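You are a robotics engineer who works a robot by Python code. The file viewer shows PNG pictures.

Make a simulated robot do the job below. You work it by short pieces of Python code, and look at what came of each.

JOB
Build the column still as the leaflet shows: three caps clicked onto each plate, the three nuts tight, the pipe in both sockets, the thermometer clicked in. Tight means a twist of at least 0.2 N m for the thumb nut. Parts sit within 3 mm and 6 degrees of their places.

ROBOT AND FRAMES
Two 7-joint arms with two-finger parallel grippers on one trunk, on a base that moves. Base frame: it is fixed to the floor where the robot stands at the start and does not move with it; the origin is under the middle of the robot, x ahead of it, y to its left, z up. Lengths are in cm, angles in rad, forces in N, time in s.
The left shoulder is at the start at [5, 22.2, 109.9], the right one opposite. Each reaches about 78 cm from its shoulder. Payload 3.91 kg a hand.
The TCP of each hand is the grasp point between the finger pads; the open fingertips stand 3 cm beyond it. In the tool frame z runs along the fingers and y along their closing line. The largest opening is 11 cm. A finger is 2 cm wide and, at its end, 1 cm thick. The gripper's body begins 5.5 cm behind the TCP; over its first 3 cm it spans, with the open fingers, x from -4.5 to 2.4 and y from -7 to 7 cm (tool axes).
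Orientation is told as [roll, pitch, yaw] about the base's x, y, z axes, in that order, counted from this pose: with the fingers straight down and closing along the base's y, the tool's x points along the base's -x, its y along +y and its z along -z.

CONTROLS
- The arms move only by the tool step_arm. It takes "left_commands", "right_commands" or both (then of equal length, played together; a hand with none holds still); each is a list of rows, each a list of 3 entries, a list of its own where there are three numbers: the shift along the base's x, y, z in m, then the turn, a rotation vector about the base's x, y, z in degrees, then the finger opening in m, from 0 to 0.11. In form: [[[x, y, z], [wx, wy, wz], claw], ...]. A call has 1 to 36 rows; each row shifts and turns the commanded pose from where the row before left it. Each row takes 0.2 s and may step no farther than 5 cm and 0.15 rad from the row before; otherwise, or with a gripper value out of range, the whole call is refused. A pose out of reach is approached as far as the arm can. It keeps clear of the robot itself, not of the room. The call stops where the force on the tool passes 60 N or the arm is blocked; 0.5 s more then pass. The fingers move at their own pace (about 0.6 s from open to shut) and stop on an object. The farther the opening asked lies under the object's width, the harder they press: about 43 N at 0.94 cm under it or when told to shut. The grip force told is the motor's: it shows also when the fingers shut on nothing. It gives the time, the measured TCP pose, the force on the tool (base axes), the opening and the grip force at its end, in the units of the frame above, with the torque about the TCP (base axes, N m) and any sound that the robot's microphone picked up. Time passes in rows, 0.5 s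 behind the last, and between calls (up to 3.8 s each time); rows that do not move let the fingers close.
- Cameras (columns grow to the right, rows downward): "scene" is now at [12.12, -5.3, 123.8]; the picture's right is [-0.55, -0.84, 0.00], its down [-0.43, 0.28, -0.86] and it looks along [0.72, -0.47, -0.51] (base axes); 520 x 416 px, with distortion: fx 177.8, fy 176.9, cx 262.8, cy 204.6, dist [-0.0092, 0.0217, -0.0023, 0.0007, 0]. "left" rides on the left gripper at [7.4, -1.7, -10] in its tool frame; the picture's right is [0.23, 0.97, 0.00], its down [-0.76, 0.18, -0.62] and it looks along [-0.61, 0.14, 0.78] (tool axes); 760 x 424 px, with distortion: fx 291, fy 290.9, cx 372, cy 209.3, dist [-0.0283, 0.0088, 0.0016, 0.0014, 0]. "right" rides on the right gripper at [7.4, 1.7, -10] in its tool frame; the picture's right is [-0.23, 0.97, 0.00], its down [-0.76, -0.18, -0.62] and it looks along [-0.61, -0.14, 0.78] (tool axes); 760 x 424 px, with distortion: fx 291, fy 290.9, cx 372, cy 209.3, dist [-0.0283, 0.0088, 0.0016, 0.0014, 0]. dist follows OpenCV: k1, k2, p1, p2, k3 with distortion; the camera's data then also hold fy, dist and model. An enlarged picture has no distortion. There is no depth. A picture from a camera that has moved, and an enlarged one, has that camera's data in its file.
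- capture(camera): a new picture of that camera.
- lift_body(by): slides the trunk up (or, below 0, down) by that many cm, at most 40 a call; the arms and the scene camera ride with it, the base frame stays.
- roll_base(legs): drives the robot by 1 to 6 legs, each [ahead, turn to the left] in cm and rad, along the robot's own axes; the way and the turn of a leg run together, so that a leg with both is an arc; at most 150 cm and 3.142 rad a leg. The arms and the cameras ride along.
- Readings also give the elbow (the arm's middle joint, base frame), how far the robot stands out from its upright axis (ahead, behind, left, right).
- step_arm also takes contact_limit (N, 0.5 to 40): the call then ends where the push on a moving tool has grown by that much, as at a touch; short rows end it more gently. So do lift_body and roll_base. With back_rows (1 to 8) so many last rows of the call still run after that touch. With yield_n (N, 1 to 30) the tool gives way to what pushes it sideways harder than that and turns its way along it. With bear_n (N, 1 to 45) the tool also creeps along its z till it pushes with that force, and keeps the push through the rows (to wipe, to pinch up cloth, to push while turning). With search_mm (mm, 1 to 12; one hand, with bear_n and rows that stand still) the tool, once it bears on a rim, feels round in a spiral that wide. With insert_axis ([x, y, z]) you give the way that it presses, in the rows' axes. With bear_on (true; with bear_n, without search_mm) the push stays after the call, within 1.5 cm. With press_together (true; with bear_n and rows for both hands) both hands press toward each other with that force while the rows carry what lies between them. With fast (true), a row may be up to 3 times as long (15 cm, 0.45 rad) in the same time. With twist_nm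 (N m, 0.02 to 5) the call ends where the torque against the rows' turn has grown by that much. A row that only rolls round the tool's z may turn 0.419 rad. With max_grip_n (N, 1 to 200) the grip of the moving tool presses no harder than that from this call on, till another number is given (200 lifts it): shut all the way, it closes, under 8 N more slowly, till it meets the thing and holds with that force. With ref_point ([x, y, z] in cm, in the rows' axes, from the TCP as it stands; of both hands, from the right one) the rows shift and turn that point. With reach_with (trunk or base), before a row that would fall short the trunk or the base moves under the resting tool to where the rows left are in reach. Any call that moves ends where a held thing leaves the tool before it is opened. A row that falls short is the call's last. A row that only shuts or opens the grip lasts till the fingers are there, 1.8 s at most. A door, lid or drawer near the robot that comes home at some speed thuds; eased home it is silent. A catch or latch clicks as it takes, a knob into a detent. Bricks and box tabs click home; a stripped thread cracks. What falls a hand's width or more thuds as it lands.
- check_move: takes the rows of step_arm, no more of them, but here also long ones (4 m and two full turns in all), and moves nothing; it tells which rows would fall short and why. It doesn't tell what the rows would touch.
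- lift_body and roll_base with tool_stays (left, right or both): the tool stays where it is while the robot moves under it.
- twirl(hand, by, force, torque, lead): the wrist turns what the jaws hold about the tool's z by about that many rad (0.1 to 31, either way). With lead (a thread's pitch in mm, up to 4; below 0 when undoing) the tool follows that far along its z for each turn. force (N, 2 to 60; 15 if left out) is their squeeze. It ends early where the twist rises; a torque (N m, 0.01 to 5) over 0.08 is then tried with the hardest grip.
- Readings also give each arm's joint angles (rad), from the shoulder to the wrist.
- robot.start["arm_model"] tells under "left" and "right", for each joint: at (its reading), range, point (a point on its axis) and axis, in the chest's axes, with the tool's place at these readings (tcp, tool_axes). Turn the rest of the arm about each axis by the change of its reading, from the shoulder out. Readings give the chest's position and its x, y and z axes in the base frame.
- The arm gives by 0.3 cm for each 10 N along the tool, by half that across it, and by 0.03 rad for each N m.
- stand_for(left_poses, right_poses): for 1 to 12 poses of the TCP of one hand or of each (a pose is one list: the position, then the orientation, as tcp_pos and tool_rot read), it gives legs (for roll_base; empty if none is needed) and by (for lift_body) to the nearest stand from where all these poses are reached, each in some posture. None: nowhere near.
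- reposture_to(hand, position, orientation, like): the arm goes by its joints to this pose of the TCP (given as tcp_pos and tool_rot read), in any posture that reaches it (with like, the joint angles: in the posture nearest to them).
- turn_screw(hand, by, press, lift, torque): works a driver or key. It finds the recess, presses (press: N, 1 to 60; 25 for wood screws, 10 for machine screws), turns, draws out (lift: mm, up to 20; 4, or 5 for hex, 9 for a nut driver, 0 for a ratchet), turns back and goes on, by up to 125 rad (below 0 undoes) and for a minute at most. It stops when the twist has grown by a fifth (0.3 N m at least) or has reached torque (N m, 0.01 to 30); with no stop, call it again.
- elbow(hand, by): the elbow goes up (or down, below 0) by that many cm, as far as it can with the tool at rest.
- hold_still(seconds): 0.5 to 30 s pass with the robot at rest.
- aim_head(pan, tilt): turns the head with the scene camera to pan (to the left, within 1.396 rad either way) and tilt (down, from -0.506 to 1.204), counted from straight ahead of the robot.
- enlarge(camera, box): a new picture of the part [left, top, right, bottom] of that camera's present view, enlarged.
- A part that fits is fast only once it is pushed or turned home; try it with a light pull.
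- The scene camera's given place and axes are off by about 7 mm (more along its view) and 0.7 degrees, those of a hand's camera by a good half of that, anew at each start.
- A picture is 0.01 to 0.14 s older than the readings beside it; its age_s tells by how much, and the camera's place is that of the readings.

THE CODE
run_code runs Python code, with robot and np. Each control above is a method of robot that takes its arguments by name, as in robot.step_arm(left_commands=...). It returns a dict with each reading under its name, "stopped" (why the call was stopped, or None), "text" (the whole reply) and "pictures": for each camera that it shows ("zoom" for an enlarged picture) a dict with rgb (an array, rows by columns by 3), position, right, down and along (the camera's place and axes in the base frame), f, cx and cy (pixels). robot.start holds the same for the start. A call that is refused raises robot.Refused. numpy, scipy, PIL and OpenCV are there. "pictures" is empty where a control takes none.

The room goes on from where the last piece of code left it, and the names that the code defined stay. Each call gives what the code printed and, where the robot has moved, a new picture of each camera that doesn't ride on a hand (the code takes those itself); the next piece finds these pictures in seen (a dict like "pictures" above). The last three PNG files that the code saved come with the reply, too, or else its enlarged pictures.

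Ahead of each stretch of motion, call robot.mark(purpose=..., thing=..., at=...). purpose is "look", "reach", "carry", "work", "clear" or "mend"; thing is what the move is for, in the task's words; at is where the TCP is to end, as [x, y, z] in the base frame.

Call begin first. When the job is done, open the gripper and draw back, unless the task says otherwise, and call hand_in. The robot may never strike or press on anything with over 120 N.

Request:
begin()

```text
The code runs in /workdir/runs/start0.
time_s: 0.0
left_tcp_pos: [47.27, 4.06, 109.47]
left_tool_rot: [0.0, 0.001, -0.001]
left_wrist_force: [-0.2, -0.6, -0.6]
left_wrist_torque: [0.01, 0.0, 0.04]
left_finger_gap: 10.99
left_grip_force: 0.1
left_joint angles: [1.969, 0.244, -1.543, 1.265, -1.234, 1.801, -2.077]
left_elbow: [32.17, 27.29, 121.44]
right_tcp_pos: [35.2, -41.46, 103.3]
right_tool_rot: [0.002, 0.001, 0.001]
right_wrist_force: [-0.4, -0.3, -0.4]
right_wrist_torque: [0.02, 0.01, 0.02]
right_finger_gap: 11.02
right_grip_force: 0.1
right_joint angles: [1.37, 1.421, -0.92, 1.874, -1.457, 2.011, -2.672]
right_elbow: [11.12, -51.23, 109.77]
trunk travel left (down, up): [-34.1, 14.2]
robot x, y, heading: [-0.1, 0.15, -0.002]
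stands out: [51.8, 29.3, 33.7, 57.6]
chest position: [0.06, 0.07, 109.9]
chest axes: [[1.0, 0.0, 0.0], [0.0, 1.0, 0.0], [0.0, 0.0, 1.0]]
head pan, tilt: [-0.579, 0.539]
at 0 s; pictures: scene
```

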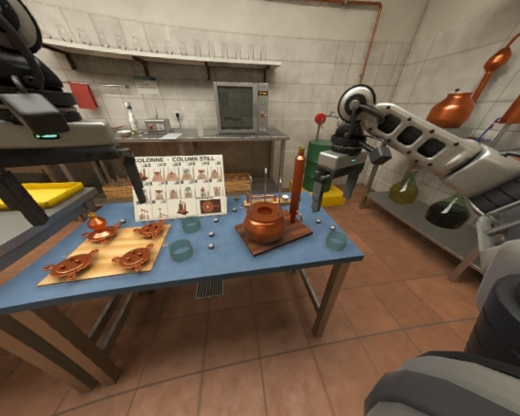

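```python
from PIL import Image
import json
print(robot.start.keys())
print(robot.start['text'] if 'text' in robot.start else '')
print(robot.start['arm_model'])
def save(p,name):
    Image.fromarray(p['rgb']).save(name)
r=robot.enlarge(camera='scene',box=[125,145,235,230])
print(r['text']); print({k:v for k,v in r['pictures']['zoom'].items() if k!='rgb'}, r['pictures']['zoom']['rgb'].shape)
save(r['pictures']['zoom'],'leaf.png')
r=robot.enlarge(camera='scene',box=[30,190,190,300])
save(r['pictures']['zoom'],'z2.png')
r=robot.enlarge(camera='scene',box=[190,135,360,275])
save(r['pictures']['zoom'],'z3.png')
```

```text
dict_keys(['stopped', 'text', 'time_s', 'left_tcp_pos', 'left_tool_rot', 'left_wrist_force', 'left_wrist_torque', 'left_finger_gap', 'left_grip_force', 'left_joint angles', 'left_elbow', 'right_tcp_pos', 'right_tool_rot', 'right_wrist_force', 'right_wrist_torque', 'right_finger_gap', 'right_grip_force', 'right_joint angles', 'right_elbow', 'trunk travel left (down, up)', 'robot x, y, heading', 'stands out', 'chest position', 'chest axes', 'head pan, tilt', 'pictures', 'arm_model'])
time_s: 0.0
left_tcp_pos: [47.27, 4.06, 109.47]
left_tool_rot: [0.0, 0.001, -0.001]
left_wrist_force: [-0.2, -0.6, -0.6]
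left_wrist_torque: [0.01, 0.0, 0.04]
left_finger_gap: 10.99
left_grip_force: 0.1
left_joint angles: [1.969, 0.244, -1.543, 1.265, -1.234, 1.801, -2.077]
left_elbow: [32.17, 27.29, 121.44]
right_tcp_pos: [35.2, -41.46, 103.3]
right_tool_rot: [0.002, 0.001, 0.001]
right_wrist_force: [-0.4, -0.3, -0.4]
right_wrist_torque: [0.02, 0.01, 0.02]
right_finger_gap: 11.02
right_grip_force: 0.1
right_joint angles: [1.37, 1.421, -0.92, 1.874, -1.457, 2.011, -2.672]
right_elbow: [11.12, -51.23, 109.77]
trunk travel left (down, up): [-34.1, 14.2]
robot x, y, heading: [-0.1, 0.15, -0.002]
stands out: [51.8, 29.3, 33.7, 57.6]
chest position: [0.06, 0.07, 109.9]
chest axes: [[1.0, 0.0, 0.0], [0.0, 1.0, 0.0], [0.0, 0.0, 1.0]]
head pan, tilt: [-0.579, 0.539]
{'left': {'at': [1.96856, 0.24417, -1.542, 1.26449, -1.23342, 1.80066, -2.07642], 'range': [[-1.15192, 2.96706], [-0.40143, 2.56563], [-2.56563, 2.56563], [0.03491, 2.51327], [-2.86234, 2.86234], [-2.00713, 2.00713], [-3.00197, 3.00197]], 'point': [[5.0, 15.78, 0.0], [5.0, 22.22, 0.0], [12.99, 24.38, 3.36], [32.05, 27.48, 11.43], [37.97, 20.68, 14.17], [47.21, 3.99, 18.63], [47.2, 3.99, 13.13]], 'axis': [[0.0, -1.0, 0.0], [-0.3874, 0.0, 0.9219], [-0.8946, -0.2418, -0.3759], [0.3936, -0.0279, -0.9189], [-0.4716, 0.8519, -0.2278], [0.8749, 0.4843, -0.0002], [0.0002, 0.0, 1.0]], 'slides': [False, False, False, False, False, False, False], 'tcp': [47.2, 3.99, -0.37], 'tool_axes': [[-1.0, 0.0001, 0.0002], [0.0001, 1.0, 0.0], [-0.0002, 0.0, -1.0]]}, 'right': {'at': [1.36921, 1.4214, -0.91961, 1.87536, -1.45752, 2.00992, -2.67245], 'range': [[-1.15192, 2.96706], [-0.40143, 2.56563], [-2.56563, 2.56563], [0.03491, 2.51327], [-2.86234, 2.86234], [-2.00713, 2.00713], [-3.00197, 3.00197]], 'point': [[5.0, -15.78, 0.0], [5.0, -22.22, 0.0], [6.3, -31.05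, -0.27], [11.12, -51.42, -0.01], [19.37, -49.46, 4.11], [35.18, -41.44, 12.44], [35.18, -41.44, 6.94]], 'axis': [[0.0, -1.0, 0.0], [-0.2002, 0.0, -0.9798], [0.1458, -0.9889, -0.0298], [-0.4279, -0.0902, 0.8993], [0.8072, 0.4094, 0.4252], [-0.4523, 0.8919, -0.0002], [0.0001, -0.0002, -1.0]], 'slides': [False, False, False, False, False, False, False], 'tcp': [35.18, -41.44, -6.56], 'tool_axes': [[-1.0, -0.0002, -0.0001], [-0.0002, 1.0, -0.0002], [0.0001, -0.0002, -1.0]]}}
4.73 times; it has an f, cx and cy of its own
{'position': array([ 12.12,  -5.3 , 123.8 ]), 'right': array([-0.5471, -0.837 ,  0.    ]), 'down': array([-0.4304,  0.2813, -0.8577]), 'along': array([ 0.7179, -0.4693, -0.5142]), 'f': 840.8, 'cx': 651.4, 'cy': 289.1, 'age_s': 0.038} (417, 520, 3)
at 0 s; pictures: leaf.png, z2.png, z3.png
```

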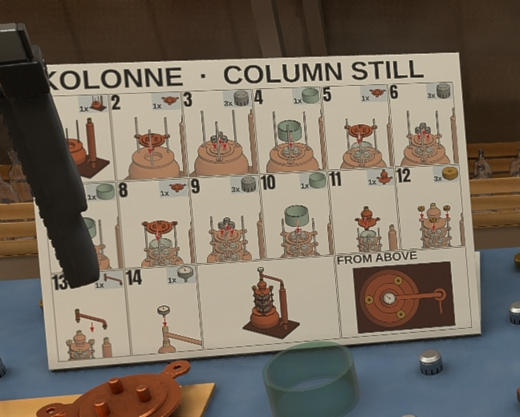

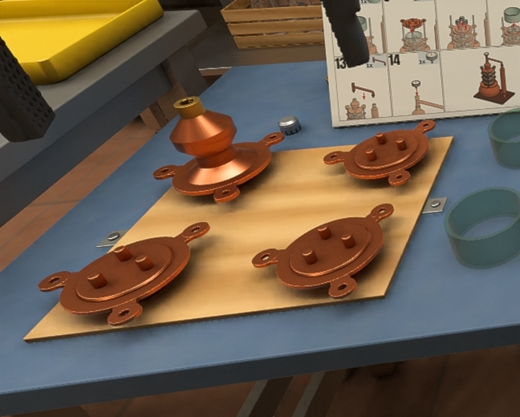

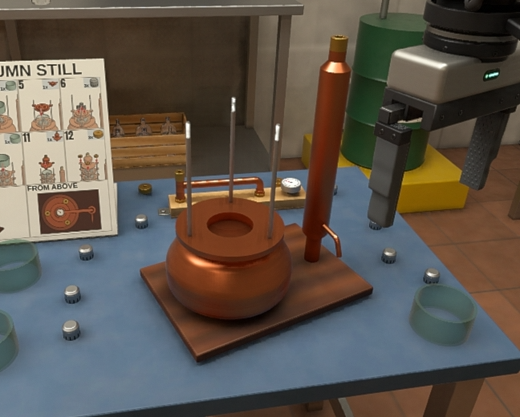

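```python
rl=robot.capture(camera='left'); save(rl['pictures']['left'],'L.png')
rr=robot.capture(camera='right'); save(rr['pictures']['right'],'R.png')
for k,r in (('left',rl),('right',rr)):
    print({a:v for a,v in r['pictures'][k].items() if a!='rgb'})
print({a:v for a,v in robot.start['pictures']['scene'].items() if a!='rgb'})
```

```text
{'position': array([ 39.8 ,   2.4 , 119.47]), 'right': array([-2.277e-01,  9.738e-01,  5.000e-04]), 'down': array([0.7619, 0.1779, 0.6228]), 'along': array([ 0.6064,  0.1421, -0.7824]), 'f': 291.0, 'cx': 372.0, 'cy': 209.3, 'fy': 290.9, 'dist': array([-0.0283,  0.0088,  0.0016,  0.0014,  0.    ]), 'model': 'radial', 'age_s': 0.055}
{'position': array([ 27.88, -39.73, 113.46]), 'right': array([ 2.259e-01,  9.742e-01, -2.000e-04]), 'down': array([ 0.7615, -0.1764,  0.6237]), 'along': array([ 0.6075, -0.141 , -0.7817]), 'f': 291.0, 'cx': 372.0, 'cy': 209.3, 'fy': 290.9, 'dist': array([-0.0283,  0.0088,  0.0016,  0.0014,  0.    ]), 'model': 'radial', 'age_s': 0.024}
{'position': array([ 12.12,  -5.3 , 123.8 ]), 'right': array([-0.5471, -0.837 ,  0.    ]), 'down': array([-0.4304,  0.2813, -0.8577]), 'along': array([ 0.7179, -0.4693, -0.5142]), 'f': 177.8, 'cx': 262.8, 'cy': 204.6, 'fy': 176.9, 'dist': array([-0.0092,  0.0217, -0.0023,  0.0007,  0.    ]), 'model': 'radial', 'age_s': 0.038}
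at 0 s; pictures: L.png, R.png
```

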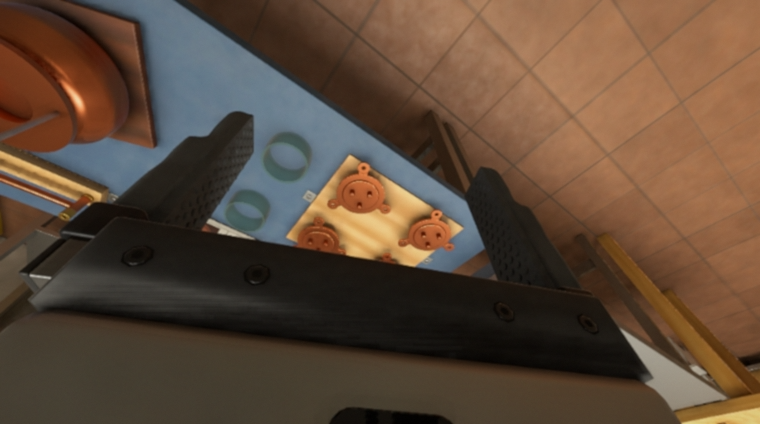

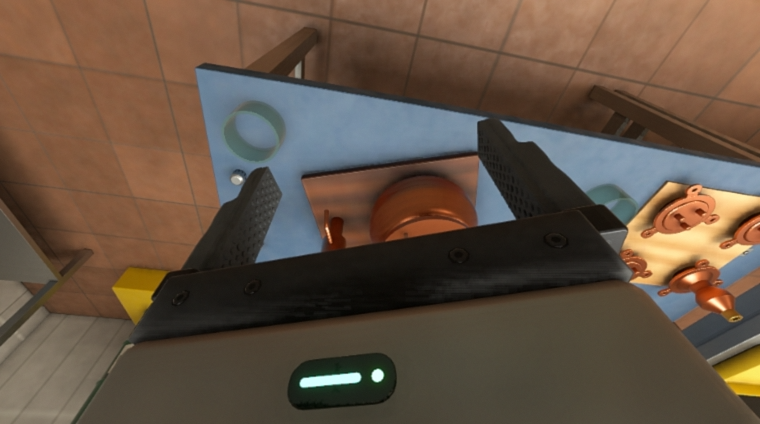

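```python
def zoom(cam,box,name=None,scale=1):
    r=robot.enlarge(camera=cam,box=box); p=r['pictures']['zoom']
    if name:
        im=Image.fromarray(p['rgb'])
        if scale!=1: im=im.resize((int(im.width*scale),int(im.height*scale)),Image.LANCZOS)
        im.save(name)
    return p
zoom('scene',[130,155,180,195],'a.png',2)
zoom('scene',[175,155,225,195],'b.png',2)
zoom('scene',[130,185,230,225],'c.png',2)
```

```text
at 0 s; pictures: a.png, b.png, c.png
```

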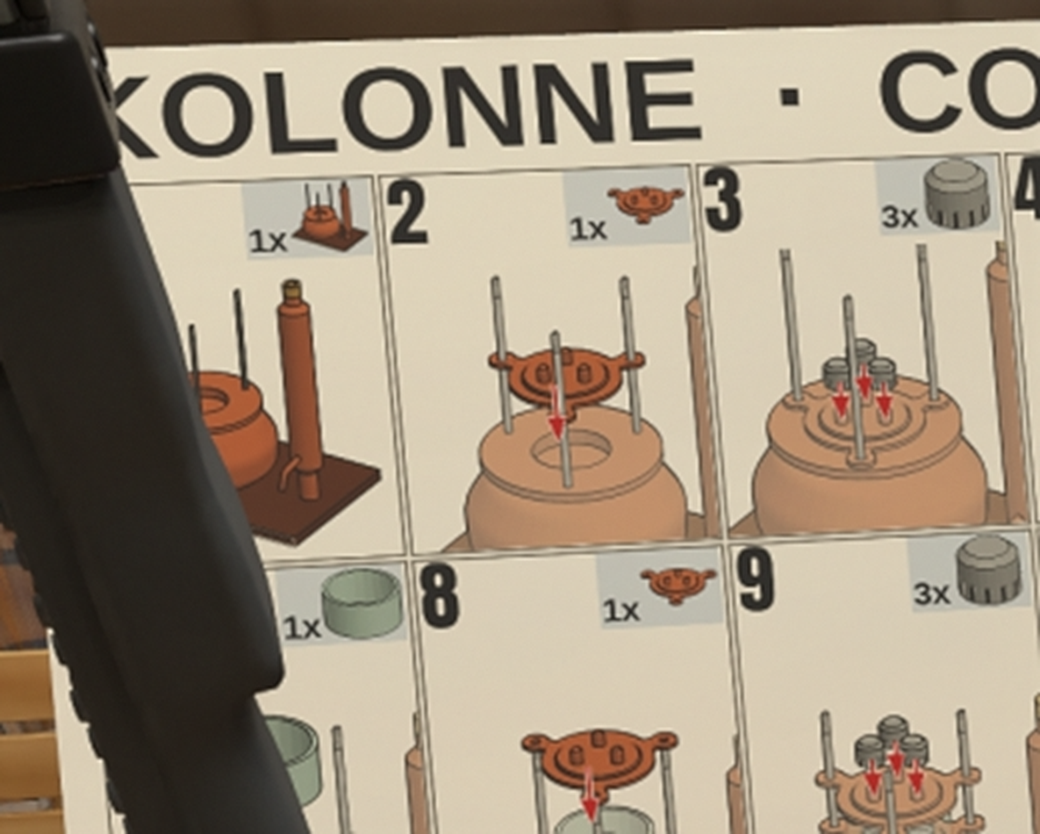

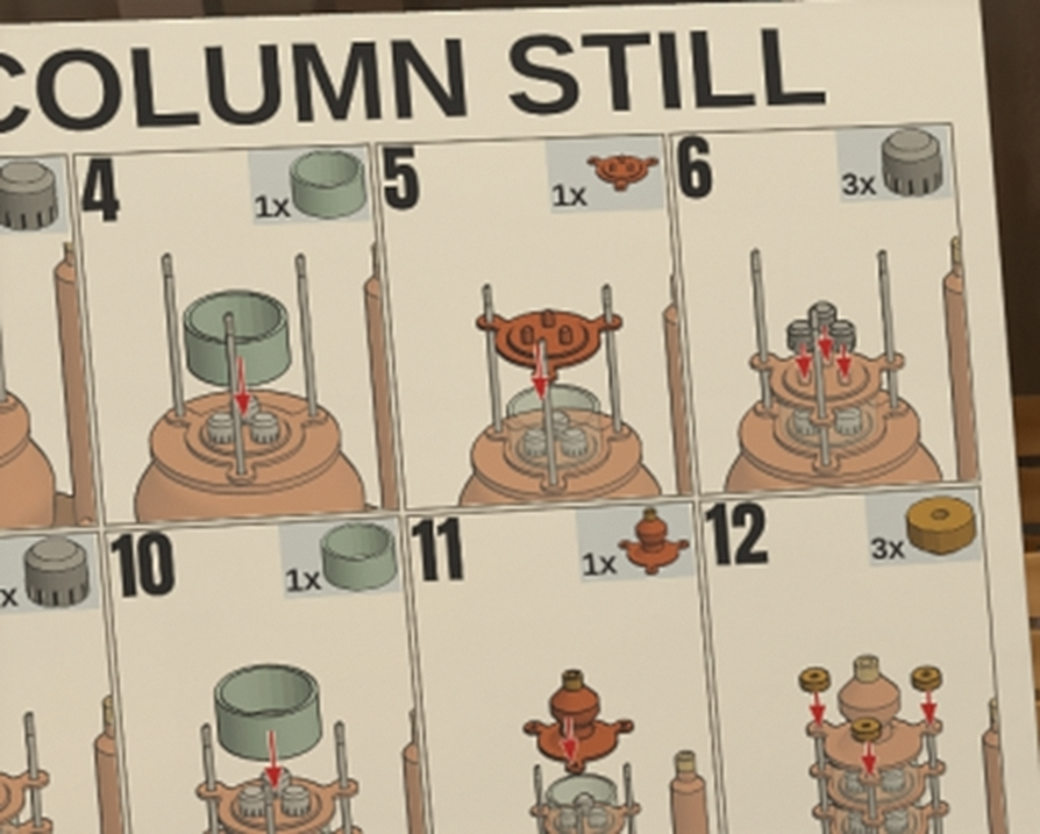

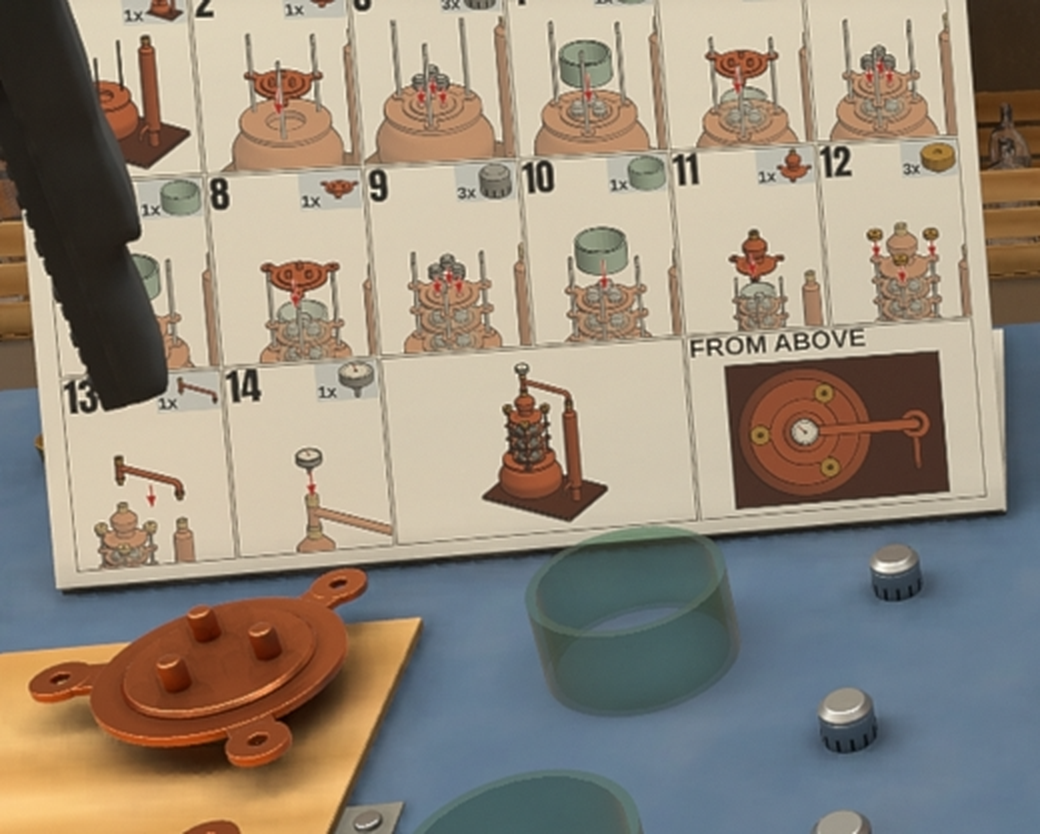

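```python
zoom('scene',[135,198,175,225],'a.png',2)
zoom('scene',[175,192,225,222],'b.png',2)
zoom('scene',[235,180,305,225],'c.png',2)
```

```text
at 0 s; pictures: a.png, b.png, c.png
```

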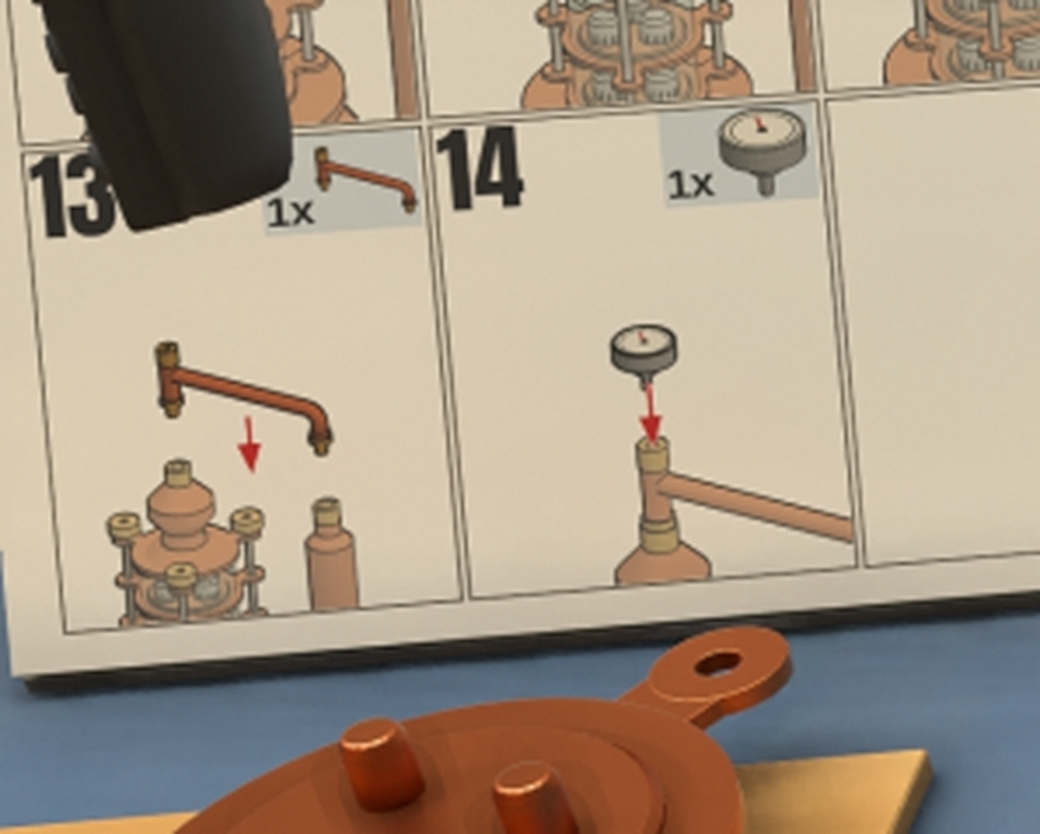

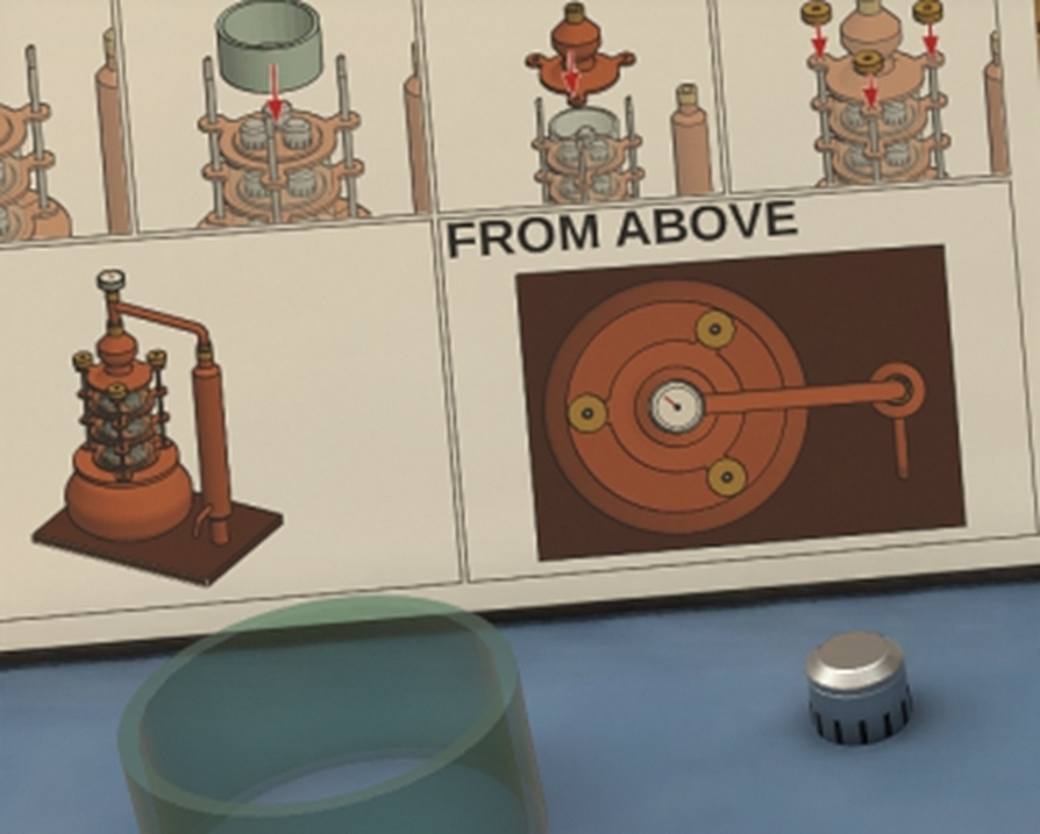

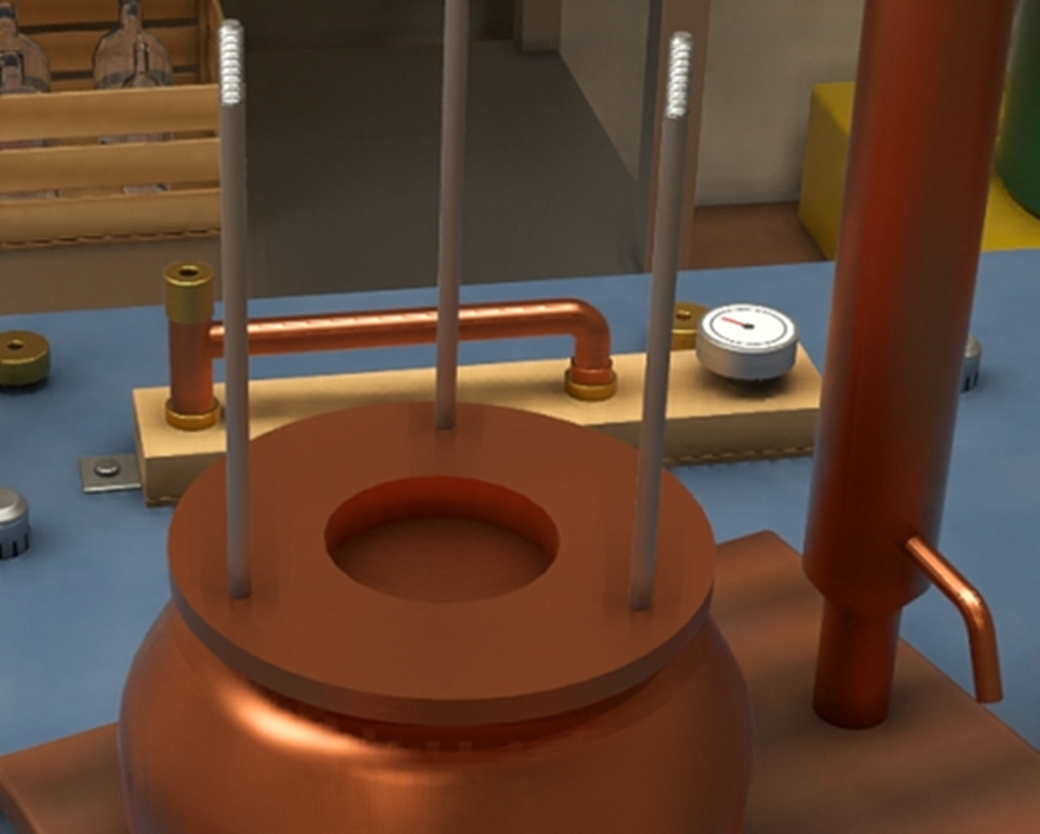

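```python
zoom('scene',[70,200,130,250],'a.png',2)
zoom('scene',[295,195,355,255],'b.png',2)
zoom('scene',[190,195,260,255],'c.png',2)
```

```text
at 0 s; pictures: a.png, b.png, c.png
```

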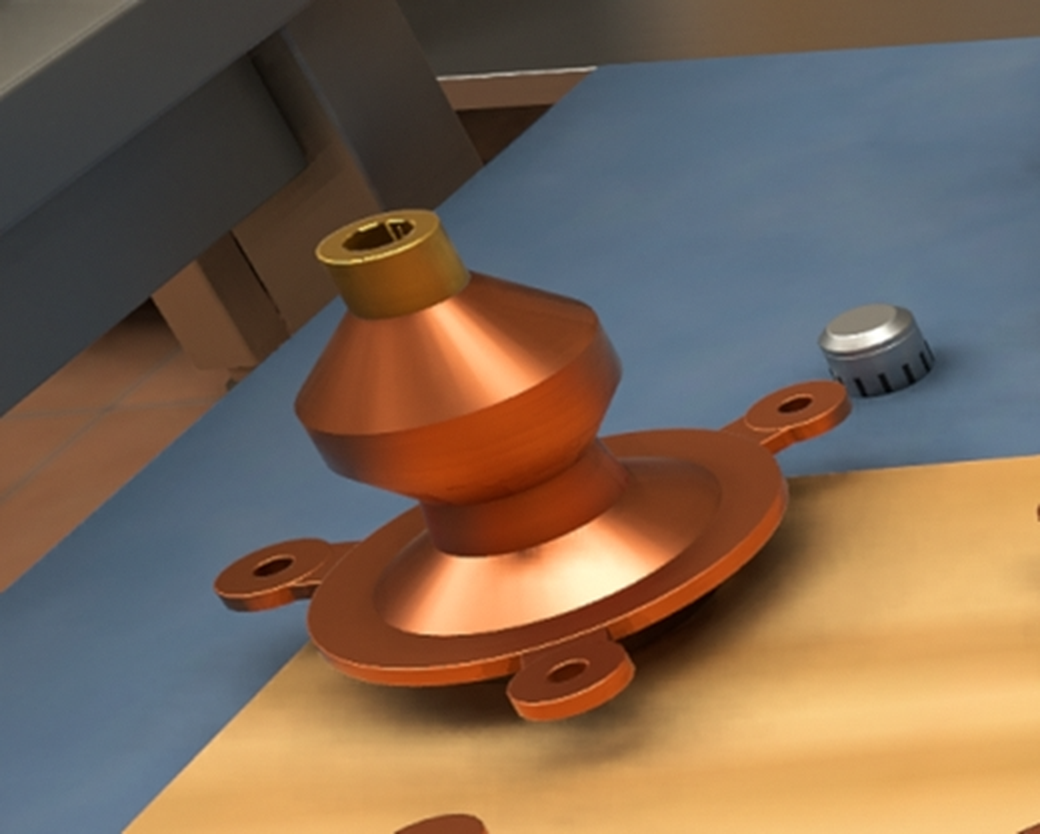

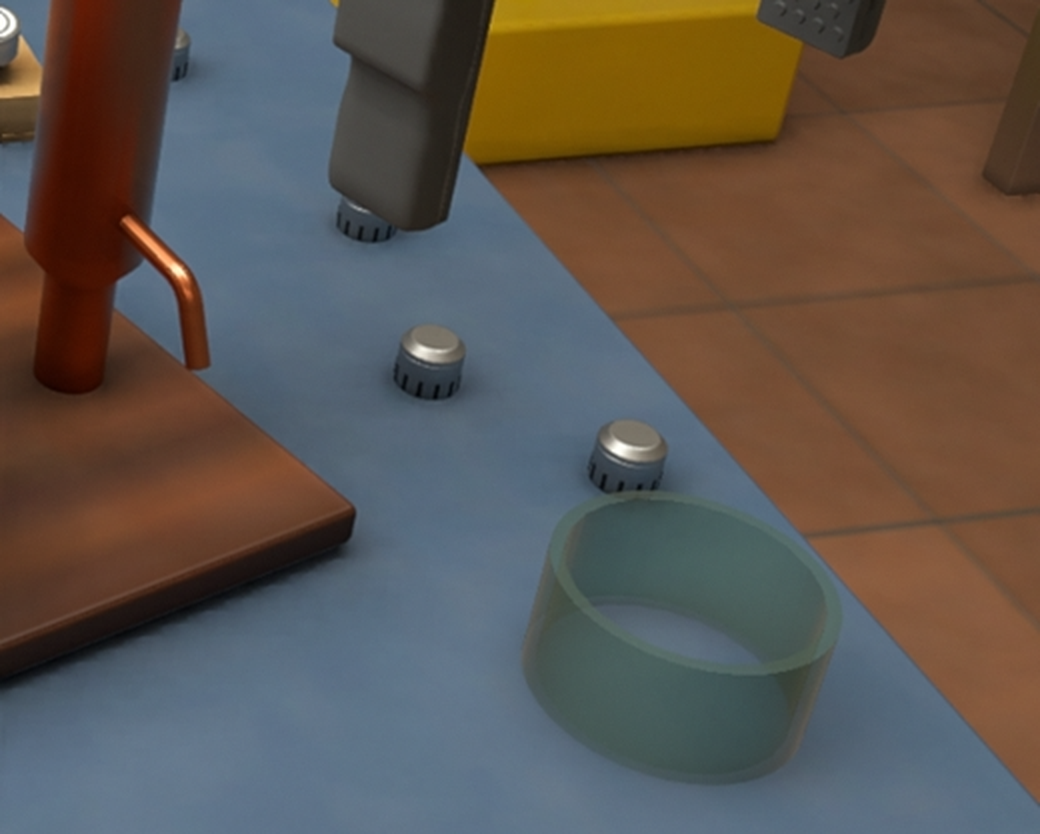

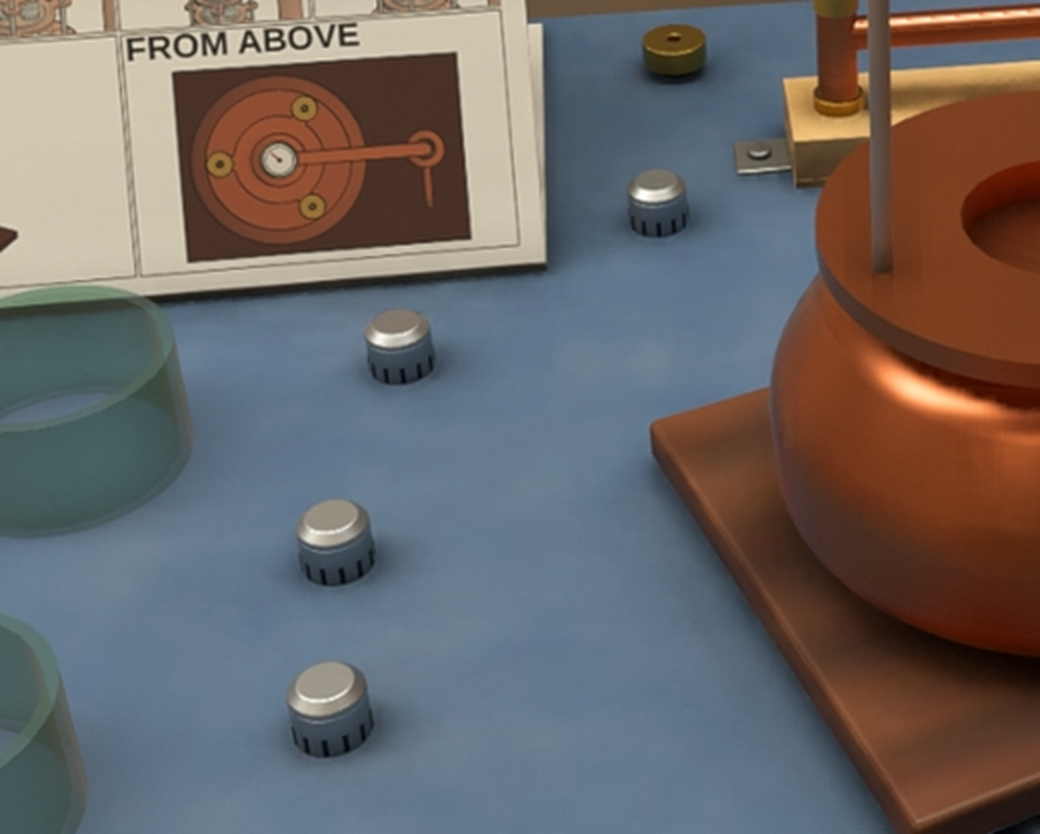

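```python
import cv2
from scipy.spatial.transform import Rotation as Rot
np.set_printoptions(precision=3,suppress=True,linewidth=160)
def ray(p,u,v):
    fx=p['f']; fy=p.get('fy',fx)
    if 'dist' in p:
        K=np.array([[fx,0,p['cx']],[0,fy,p['cy']],[0,0,1.]])
        x,y=cv2.undistortPoints(np.array([[[u,v]]],float),K,np.array(p['dist'],float))[0,0]
    else:
        x=(u-p['cx'])/fx; y=(v-p['cy'])/fy
    d=x*np.array(p['right'])+y*np.array(p['down'])+np.array(p['along'])
    return np.array(p['position'],float),d/np.linalg.norm(d)
def proj(p,P):
    P=np.atleast_2d(P)-np.array(p['position'])
    Xc=np.stack([P@p['right'],P@p['down'],P@p['along']],1)
    fx=p['f']; fy=p.get('fy',fx)
    if 'dist' in p:
        K=np.array([[fx,0,p['cx']],[0,fy,p['cy']],[0,0,1.]])
        return cv2.projectPoints(Xc,np.zeros(3),np.zeros(3),K,np.array(p['dist'],float))[0][:,0]
    return np.stack([fx*Xc[:,0]/Xc[:,2]+p['cx'],fy*Xc[:,1]/Xc[:,2]+p['cy']],1)
def onz(p,u,v,z):
    o,d=ray(p,u,v); return o+d*(z-o[2])/d[2]
def tri(obs):
    A=np.zeros((3,3)); b=np.zeros(3); rs=[ray(*o) for o in obs]
    for o,d in rs:
        M=np.eye(3)-np.outer(d,d); A+=M; b+=M@o
    X=np.linalg.solve(A,b)
    return X,[round(float(np.linalg.norm(np.cross(X-o,d))),2) for o,d in rs]
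S0=robot.start['pictures']['scene']; L0=rl['pictures']['left']; R0=rr['pictures']['right']
print('table corner',tri([(S0,363,256),(R0,197,67)]))
print('board near-left corner',tri([(S0,254,255),(R0,479,154)]))
print('board near-right corner',tri([(S0,312.5,231),(R0,303,178)]))
print('tray corner',tri([(S0,151.5,270.5),(R0,667,181),(L0,351,154)]))
print('cap',tri([(S0,331.5,227.5),(R0,237,178)]))
zl=zoom('left',[280,130,480,290],'a.png',1.5)
zr=zoom('right',[190,50,490,260],'b.png',1.5)
zr2=zoom('right',[580,170,760,330],'c.png',1.5)
```

```text
table corner (array([ 31.557, -64.874,  70.948]), [0.25, 0.25])
board near-left corner (array([ 52.699, -28.324,  73.457]), [0.54, 0.54])
board near-right corner (array([ 49.85 , -55.793,  74.726]), [0.43, 0.43])
tray corner (array([65.691,  4.185, 72.35 ]), [1.3, 0.75, 0.83])
cap (array([ 48.617, -67.52 ,  72.399]), [0.49, 0.49])
at 0 s; pictures: a.png, b.png, c.png
```

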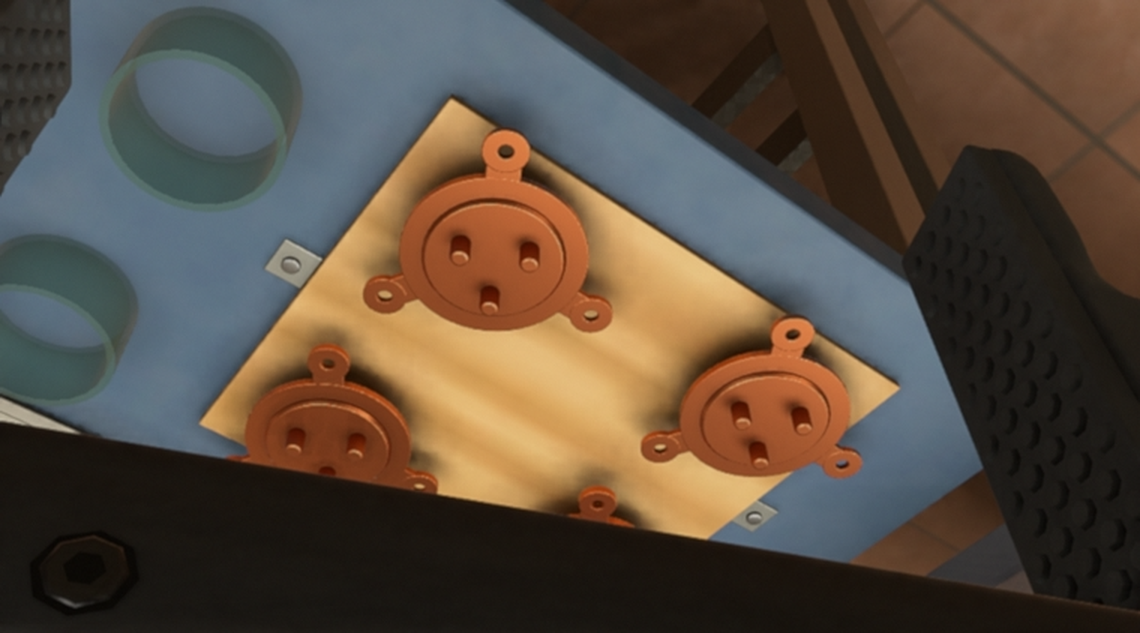

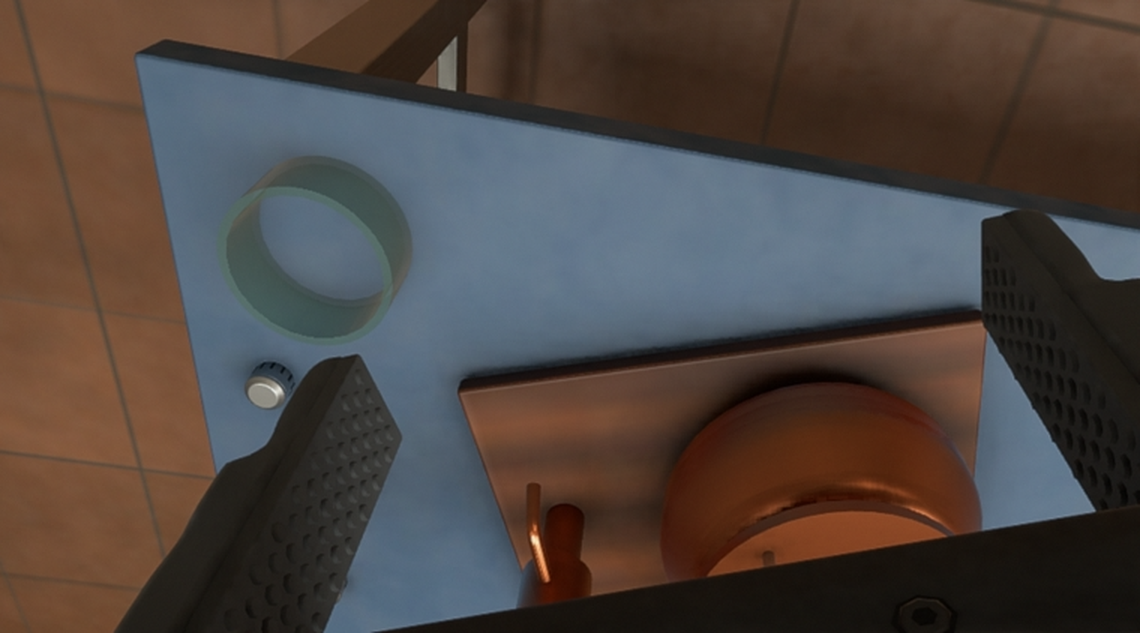

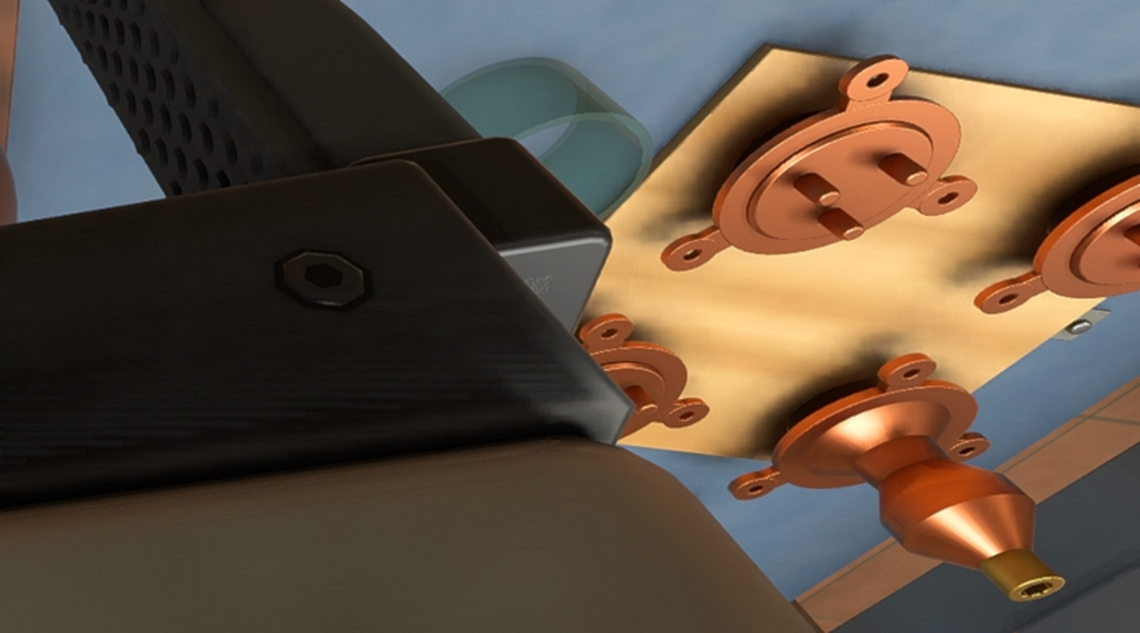

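```python
def Z(p,s): # picture scaled by s for picking
    q=dict(p); q['f']=p['f']*s; q['cx']=(p['cx']+.5)*s-.5; q['cy']=(p['cy']+.5)*s-.5
    if 'fy' in p: q['fy']=p['fy']*s
    return q
za=Z(zl,1.5); zb=Z(zr,1.5); zc=Z(zr2,1.5)
for n,a,c in [('A0',(506,151),(877,80)),('A1',(385,295),(688,255)),('A2',(591,314),(948,197)),('B1',(659,447),(1004,298)),('C0',(328,363),(608,332)),('C2',(419,484),(689,413)),('D0',(597,503),(909,373)),('traycorner',(452,97),(768,44)),('screw',(754,518),(1079,326)),('pegA1',(460,257),(826,197)),('pegA2',(529,264),(917,178)),('pegA3',(490,307),(853,234))]:
    print(n,tri([(za,*a),(zc,*c)]))
for n,uv in [('tcorner',(363,256)),('edge',(200,279)),('edge2',(10,307)),('farL',(104,203)),('farR',(306,190)),('cap1',(122,222)),('cap2',(217,222)),('cap3',(212,234)),('cap4',(212,245)),('cap5',(234,210)),('cap6',(305,207)),('cap7',(316,211)),('cap8',(320,222)),('cap9',(331,228)),('g1',(181,254)),('g2',(191,227)),('g3',(336,244)),('leafL',(135,221)),('leafR',(227,213)),('nut1',(235,199)),('nut2',(281,203)),('nut3',(133,206))]:
    print(n,onz(S0,*uv,71.5))
```

```text
A0 (array([66.6  ,  6.994, 73.636]), [0.25, 0.25])
A1 (array([76.185,  2.789, 73.617]), [0.23, 0.23])
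A2 (array([74.96 , 13.302, 73.571]), [0.16, 0.16])
B1 (array([83.475, 19.578, 73.422]), [0.11, 0.11])
C0 (array([81.127,  0.536, 73.817]), [0.15, 0.15])
C2 (array([89.071,  6.745, 73.933]), [0.13, 0.13])
D0 (array([88.515, 17.281, 73.669]), [0.09, 0.09])
traycorner (array([65.647,  4.163, 71.314]), [0.22, 0.22])
screw (array([90.163, 28.088, 71.169]), [0.02, 0.02])
pegA1 (array([71.872,  5.943, 75.109]), [0.19, 0.19])
pegA2 (array([71.429,  9.232, 75.223]), [0.17, 0.17])
pegA3 (array([74.458,  7.93 , 75.241]), [0.22, 0.22])
tcorner [ 31.549 -64.077  71.5  ]
edge [55.667 -8.5   71.5  ]
edge2 [76.606 37.187 71.5  ]
farL [136.423  22.796  71.5  ]
farR [ 85.28  -87.337  71.5  ]
cap1 [108.74   13.976  71.5  ]
cap2 [ 83.438 -25.003  71.5  ]
cap3 [ 76.002 -19.84   71.5  ]
cap4 [ 69.216 -17.444  71.5  ]
cap5 [ 88.899 -36.752  71.5  ]
cap6 [ 70.008 -71.338  71.5  ]
cap7 [ 63.756 -73.338  71.5  ]
cap8 [ 55.728 -67.39   71.5  ]
cap9 [ 49.653 -68.019  71.5  ]
g1 [70.976 -5.578 71.5  ]
g2 [ 86.332 -13.242  71.5  ]
g3 [ 41.473 -60.966  71.5  ]
leafL [106.297   8.701  71.5  ]
leafR [ 88.224 -32.362  71.5  ]
nut1 [ 99.852 -42.587  71.5  ]
nut2 [ 80.873 -62.87   71.5  ]
nut3 [123.674   9.176  71.5  ]
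at 0 s; pictures: none, as the robot has not moved
```

```python
zg=zoom('scene',[295,105,415,220],'a.png',2)
zs=zoom('scene',[225,140,335,260],'b.png',2)
zl2=zoom('left',[0,0,200,240],'c.png',2)
print(zg['rgb'].shape,zs['rgb'].shape,zl2['rgb'].shape)
```

```text
(417, 520, 3) (417, 520, 3) (422, 760, 3)
at 0 s; pictures: a.png, b.png, c.png
```

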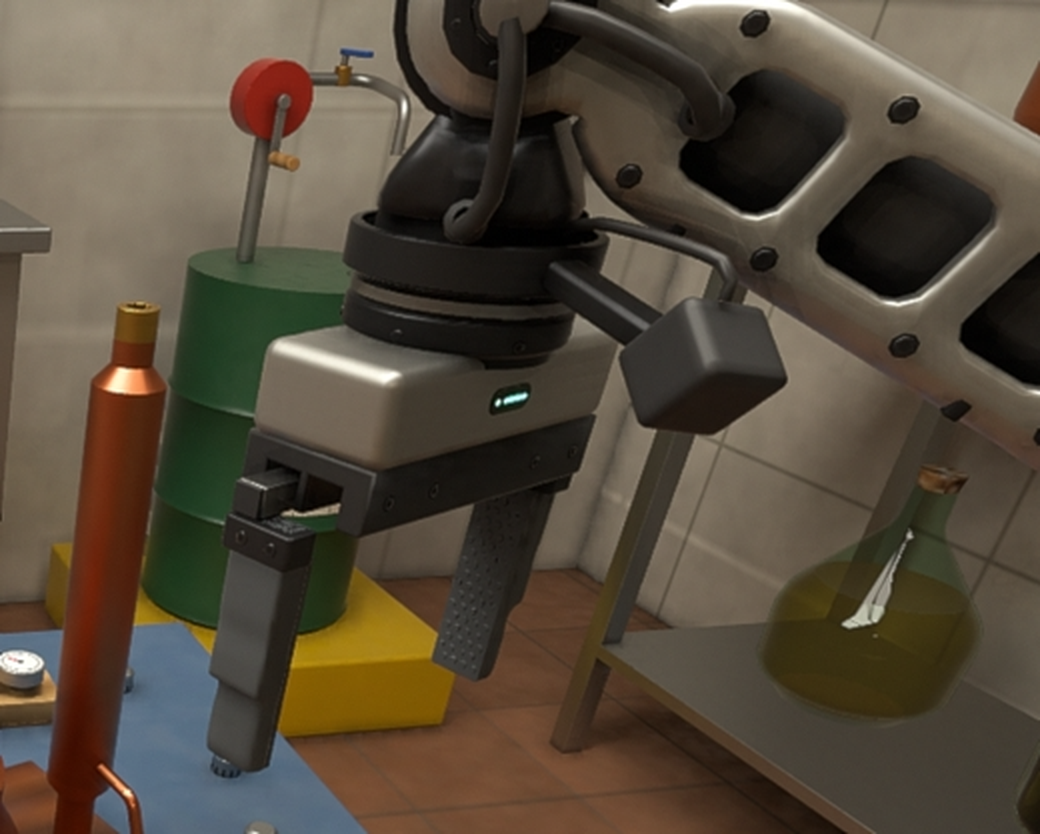

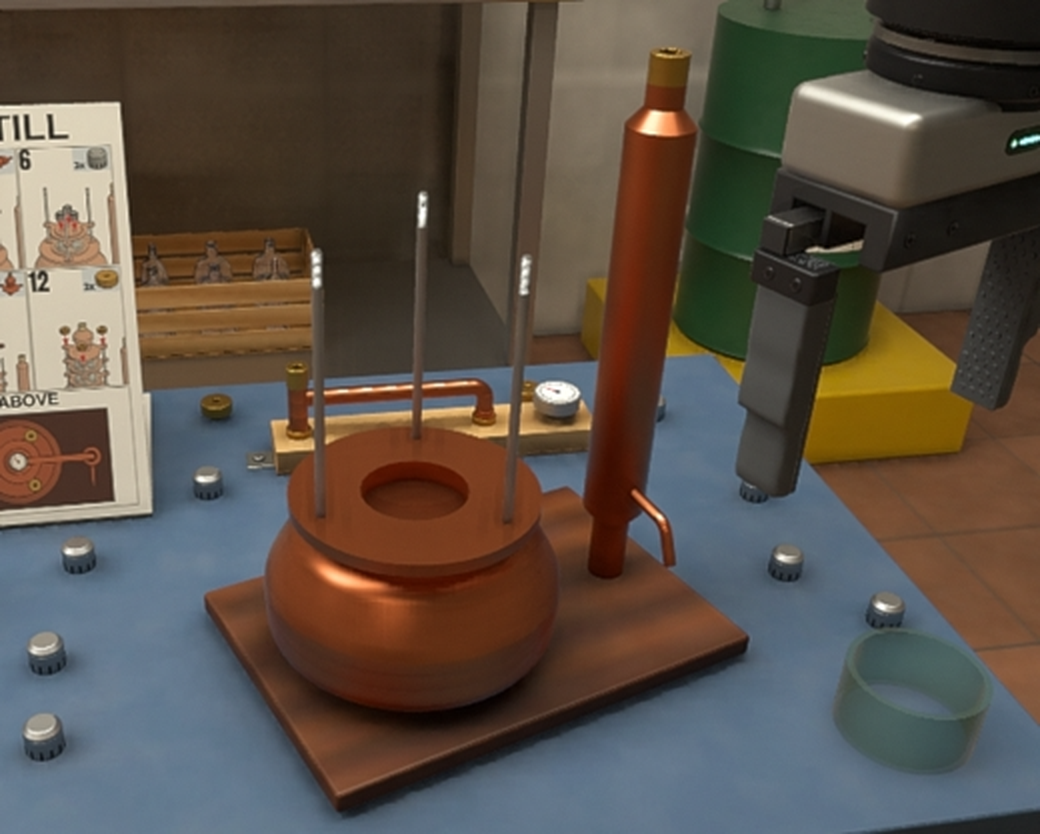

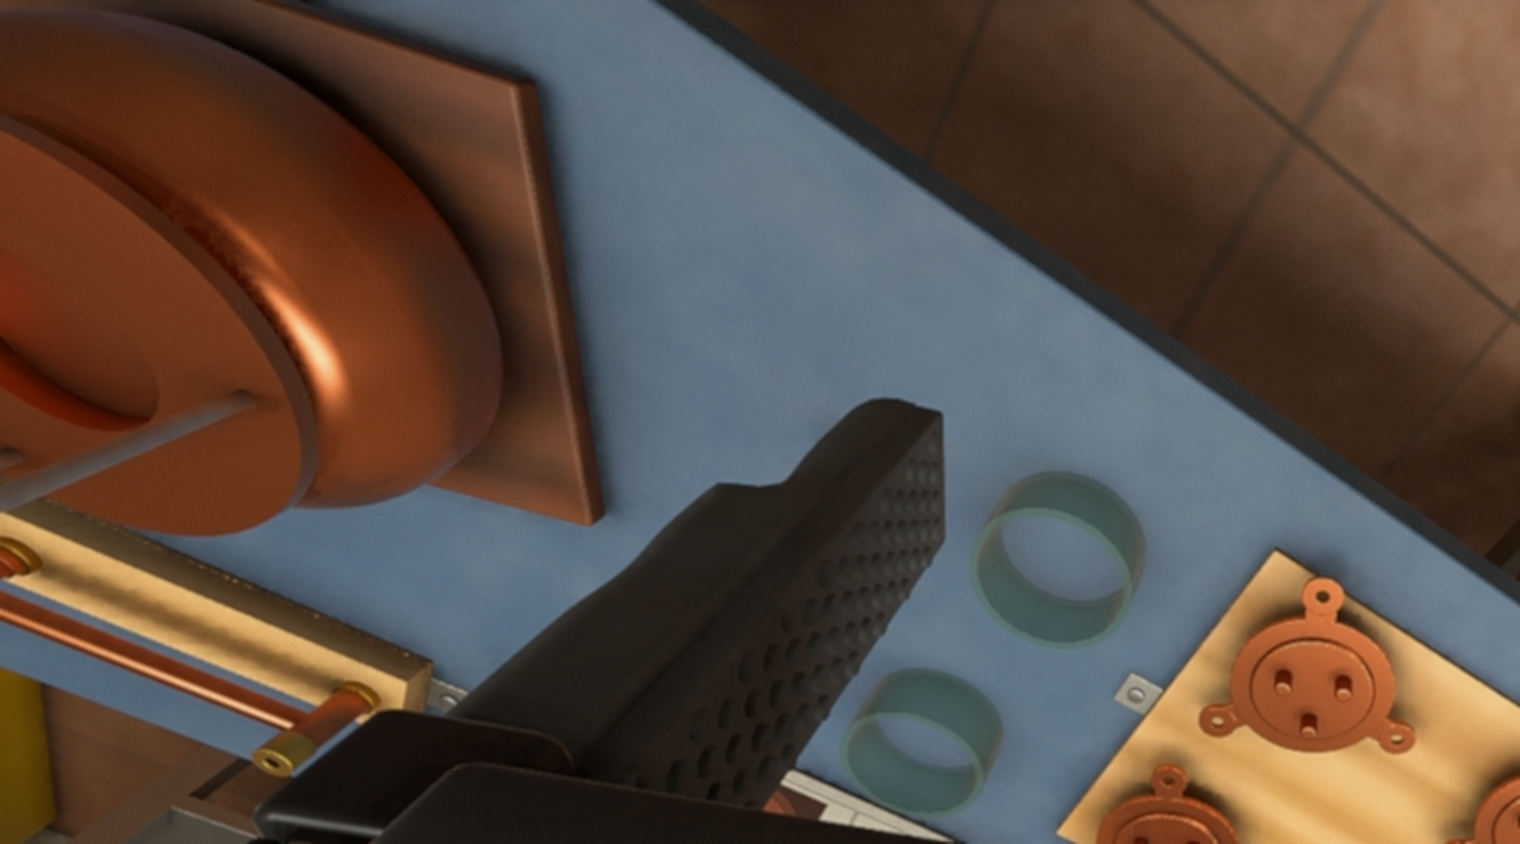

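```python
b=Z(zs,2); c=Z(zl2,2); g=Z(zg,2)
pts={}
for n,p,q in [('rod0base',(320,515),(243,399)),('rodFbase',(417,437),(5,458)),('boardNL',(340,795),(519,85)),('boardFL',(206,597),(594,522)),('pipetop',(296,368),(273,762))]:
    pts[n],e=tri([(b,*p),(c,*q)]); print(n,pts[n],e)
zt=pts['rod0base'][2]
def vert(p,u,v,xy):
    o,d=ray(p,u,v); t=((np.array(xy)-o[:2])@d[:2])/(d[:2]@d[:2]); return o+t*d
for n,base,top in [('r0',(320,515),(317,251)),('rF',(417,437),(423,193)),('rR',(508,520),(526,256))]:
    B=onz(b,*base,zt); T=vert(b,*top,B[:2]); print(n,B,T)
B=onz(b,606,566,pts['boardNL'][2]); print('cond',B,vert(b,670,52,B[:2]))
print('hole',onz(b,361,490,zt),onz(b,468,490,zt))
print('flange',onz(b,289,495,zt),onz(b,542,495,zt))
# gripper
tcp=np.array(robot.start['right_tcp_pos'])
def onplane(p,u,v,n,d0):
    o,d=ray(p,u,v); n=np.array(n,float); return o+d*(d0-n@o)/(n@d)
for n,uv in [('tip near inner',(270,768)),('tip far',(487,680)),('tip far2',(433,660))]:
    print(n,onz(g,*uv,tcp[2]-3)-tcp)
for y in (6,7):
  for n,uv in [('rail bl',(362,537)),('rail tl',(378,470)),('rail far top',(255,432)),('body top near',(395,378)),('body top far',(272,345))]:
    print(y,n,onplane(g,*uv,[0,1,0],tcp[1]+y)-tcp)
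for n,uv in [('ringL',(345,255)),('ringR',(607,245)),('ring2L',(343,320)),('ring2R',(575,330))]:
    o,d=ray(g,*uv); v=tcp[:2]-o[:2]; dd=d[:2]/np.linalg.norm(d[:2]); print(n,abs(v[0]*dd[1]-v[1]*dd[0]),vert(g,*uv,tcp[:2])-tcp)
```

```text
rod0base [ 59.757 -31.079  86.89 ] [0.41, 0.41]
rodFbase [ 64.096 -40.233  86.658] [0.37, 0.37]
boardNL [ 50.619 -26.486  76.756] [0.46, 0.46]
boardFL [ 68.452 -27.615  77.179] [0.47, 0.47]
pipetop [ 81.833 -41.644  83.038] [0.53, 0.53]
r0 [ 60.264 -31.543  86.89 ] [ 60.085 -31.867 101.922]
rF [ 64.286 -40.486  86.89 ] [ 64.161 -40.67  101.903]
rR [ 54.374 -39.685  86.89 ] [ 54.262 -39.823 101.881]
cond [ 58.36  -51.202  76.756] [ 58.021 -51.539 109.026]
hole [ 61.166 -34.673  86.89 ] [ 57.928 -39.626  86.89 ]
flange [ 62.899 -31.096  86.89 ] [ 55.292 -42.733  86.89 ]
tip near inner [-0.375  4.796 -3.   ]
tip far [-0.672 -6.744 -3.   ]
tip far2 [ 1.434 -6.425 -3.   ]
6 rail bl [-2.749  6.     6.426]
6 rail tl [-2.794  6.     8.397]
6 rail far top [1.525 6.    8.265]
6 body top near [-2.707  6.    10.889]
6 body top far [ 1.427  6.    10.844]
7 rail bl [-3.424  7.     6.893]
7 rail tl [-3.467  7.     8.798]
7 rail far top [0.709 7.    8.671]
7 body top near [-3.383  7.    11.207]
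7 body top far [ 0.614  7.    11.165]
ringL 3.23333136655744 [ 2.587  1.94  12.685]
ringR 3.5898407860476205 [-3.177 -1.671 13.504]
ring2L 2.941305165656413 [ 2.365  1.749 10.793]
ring2R 3.3967863558182785 [-2.999 -1.595 11.154]
at 0 s; pictures: none, as the robot has not moved
```

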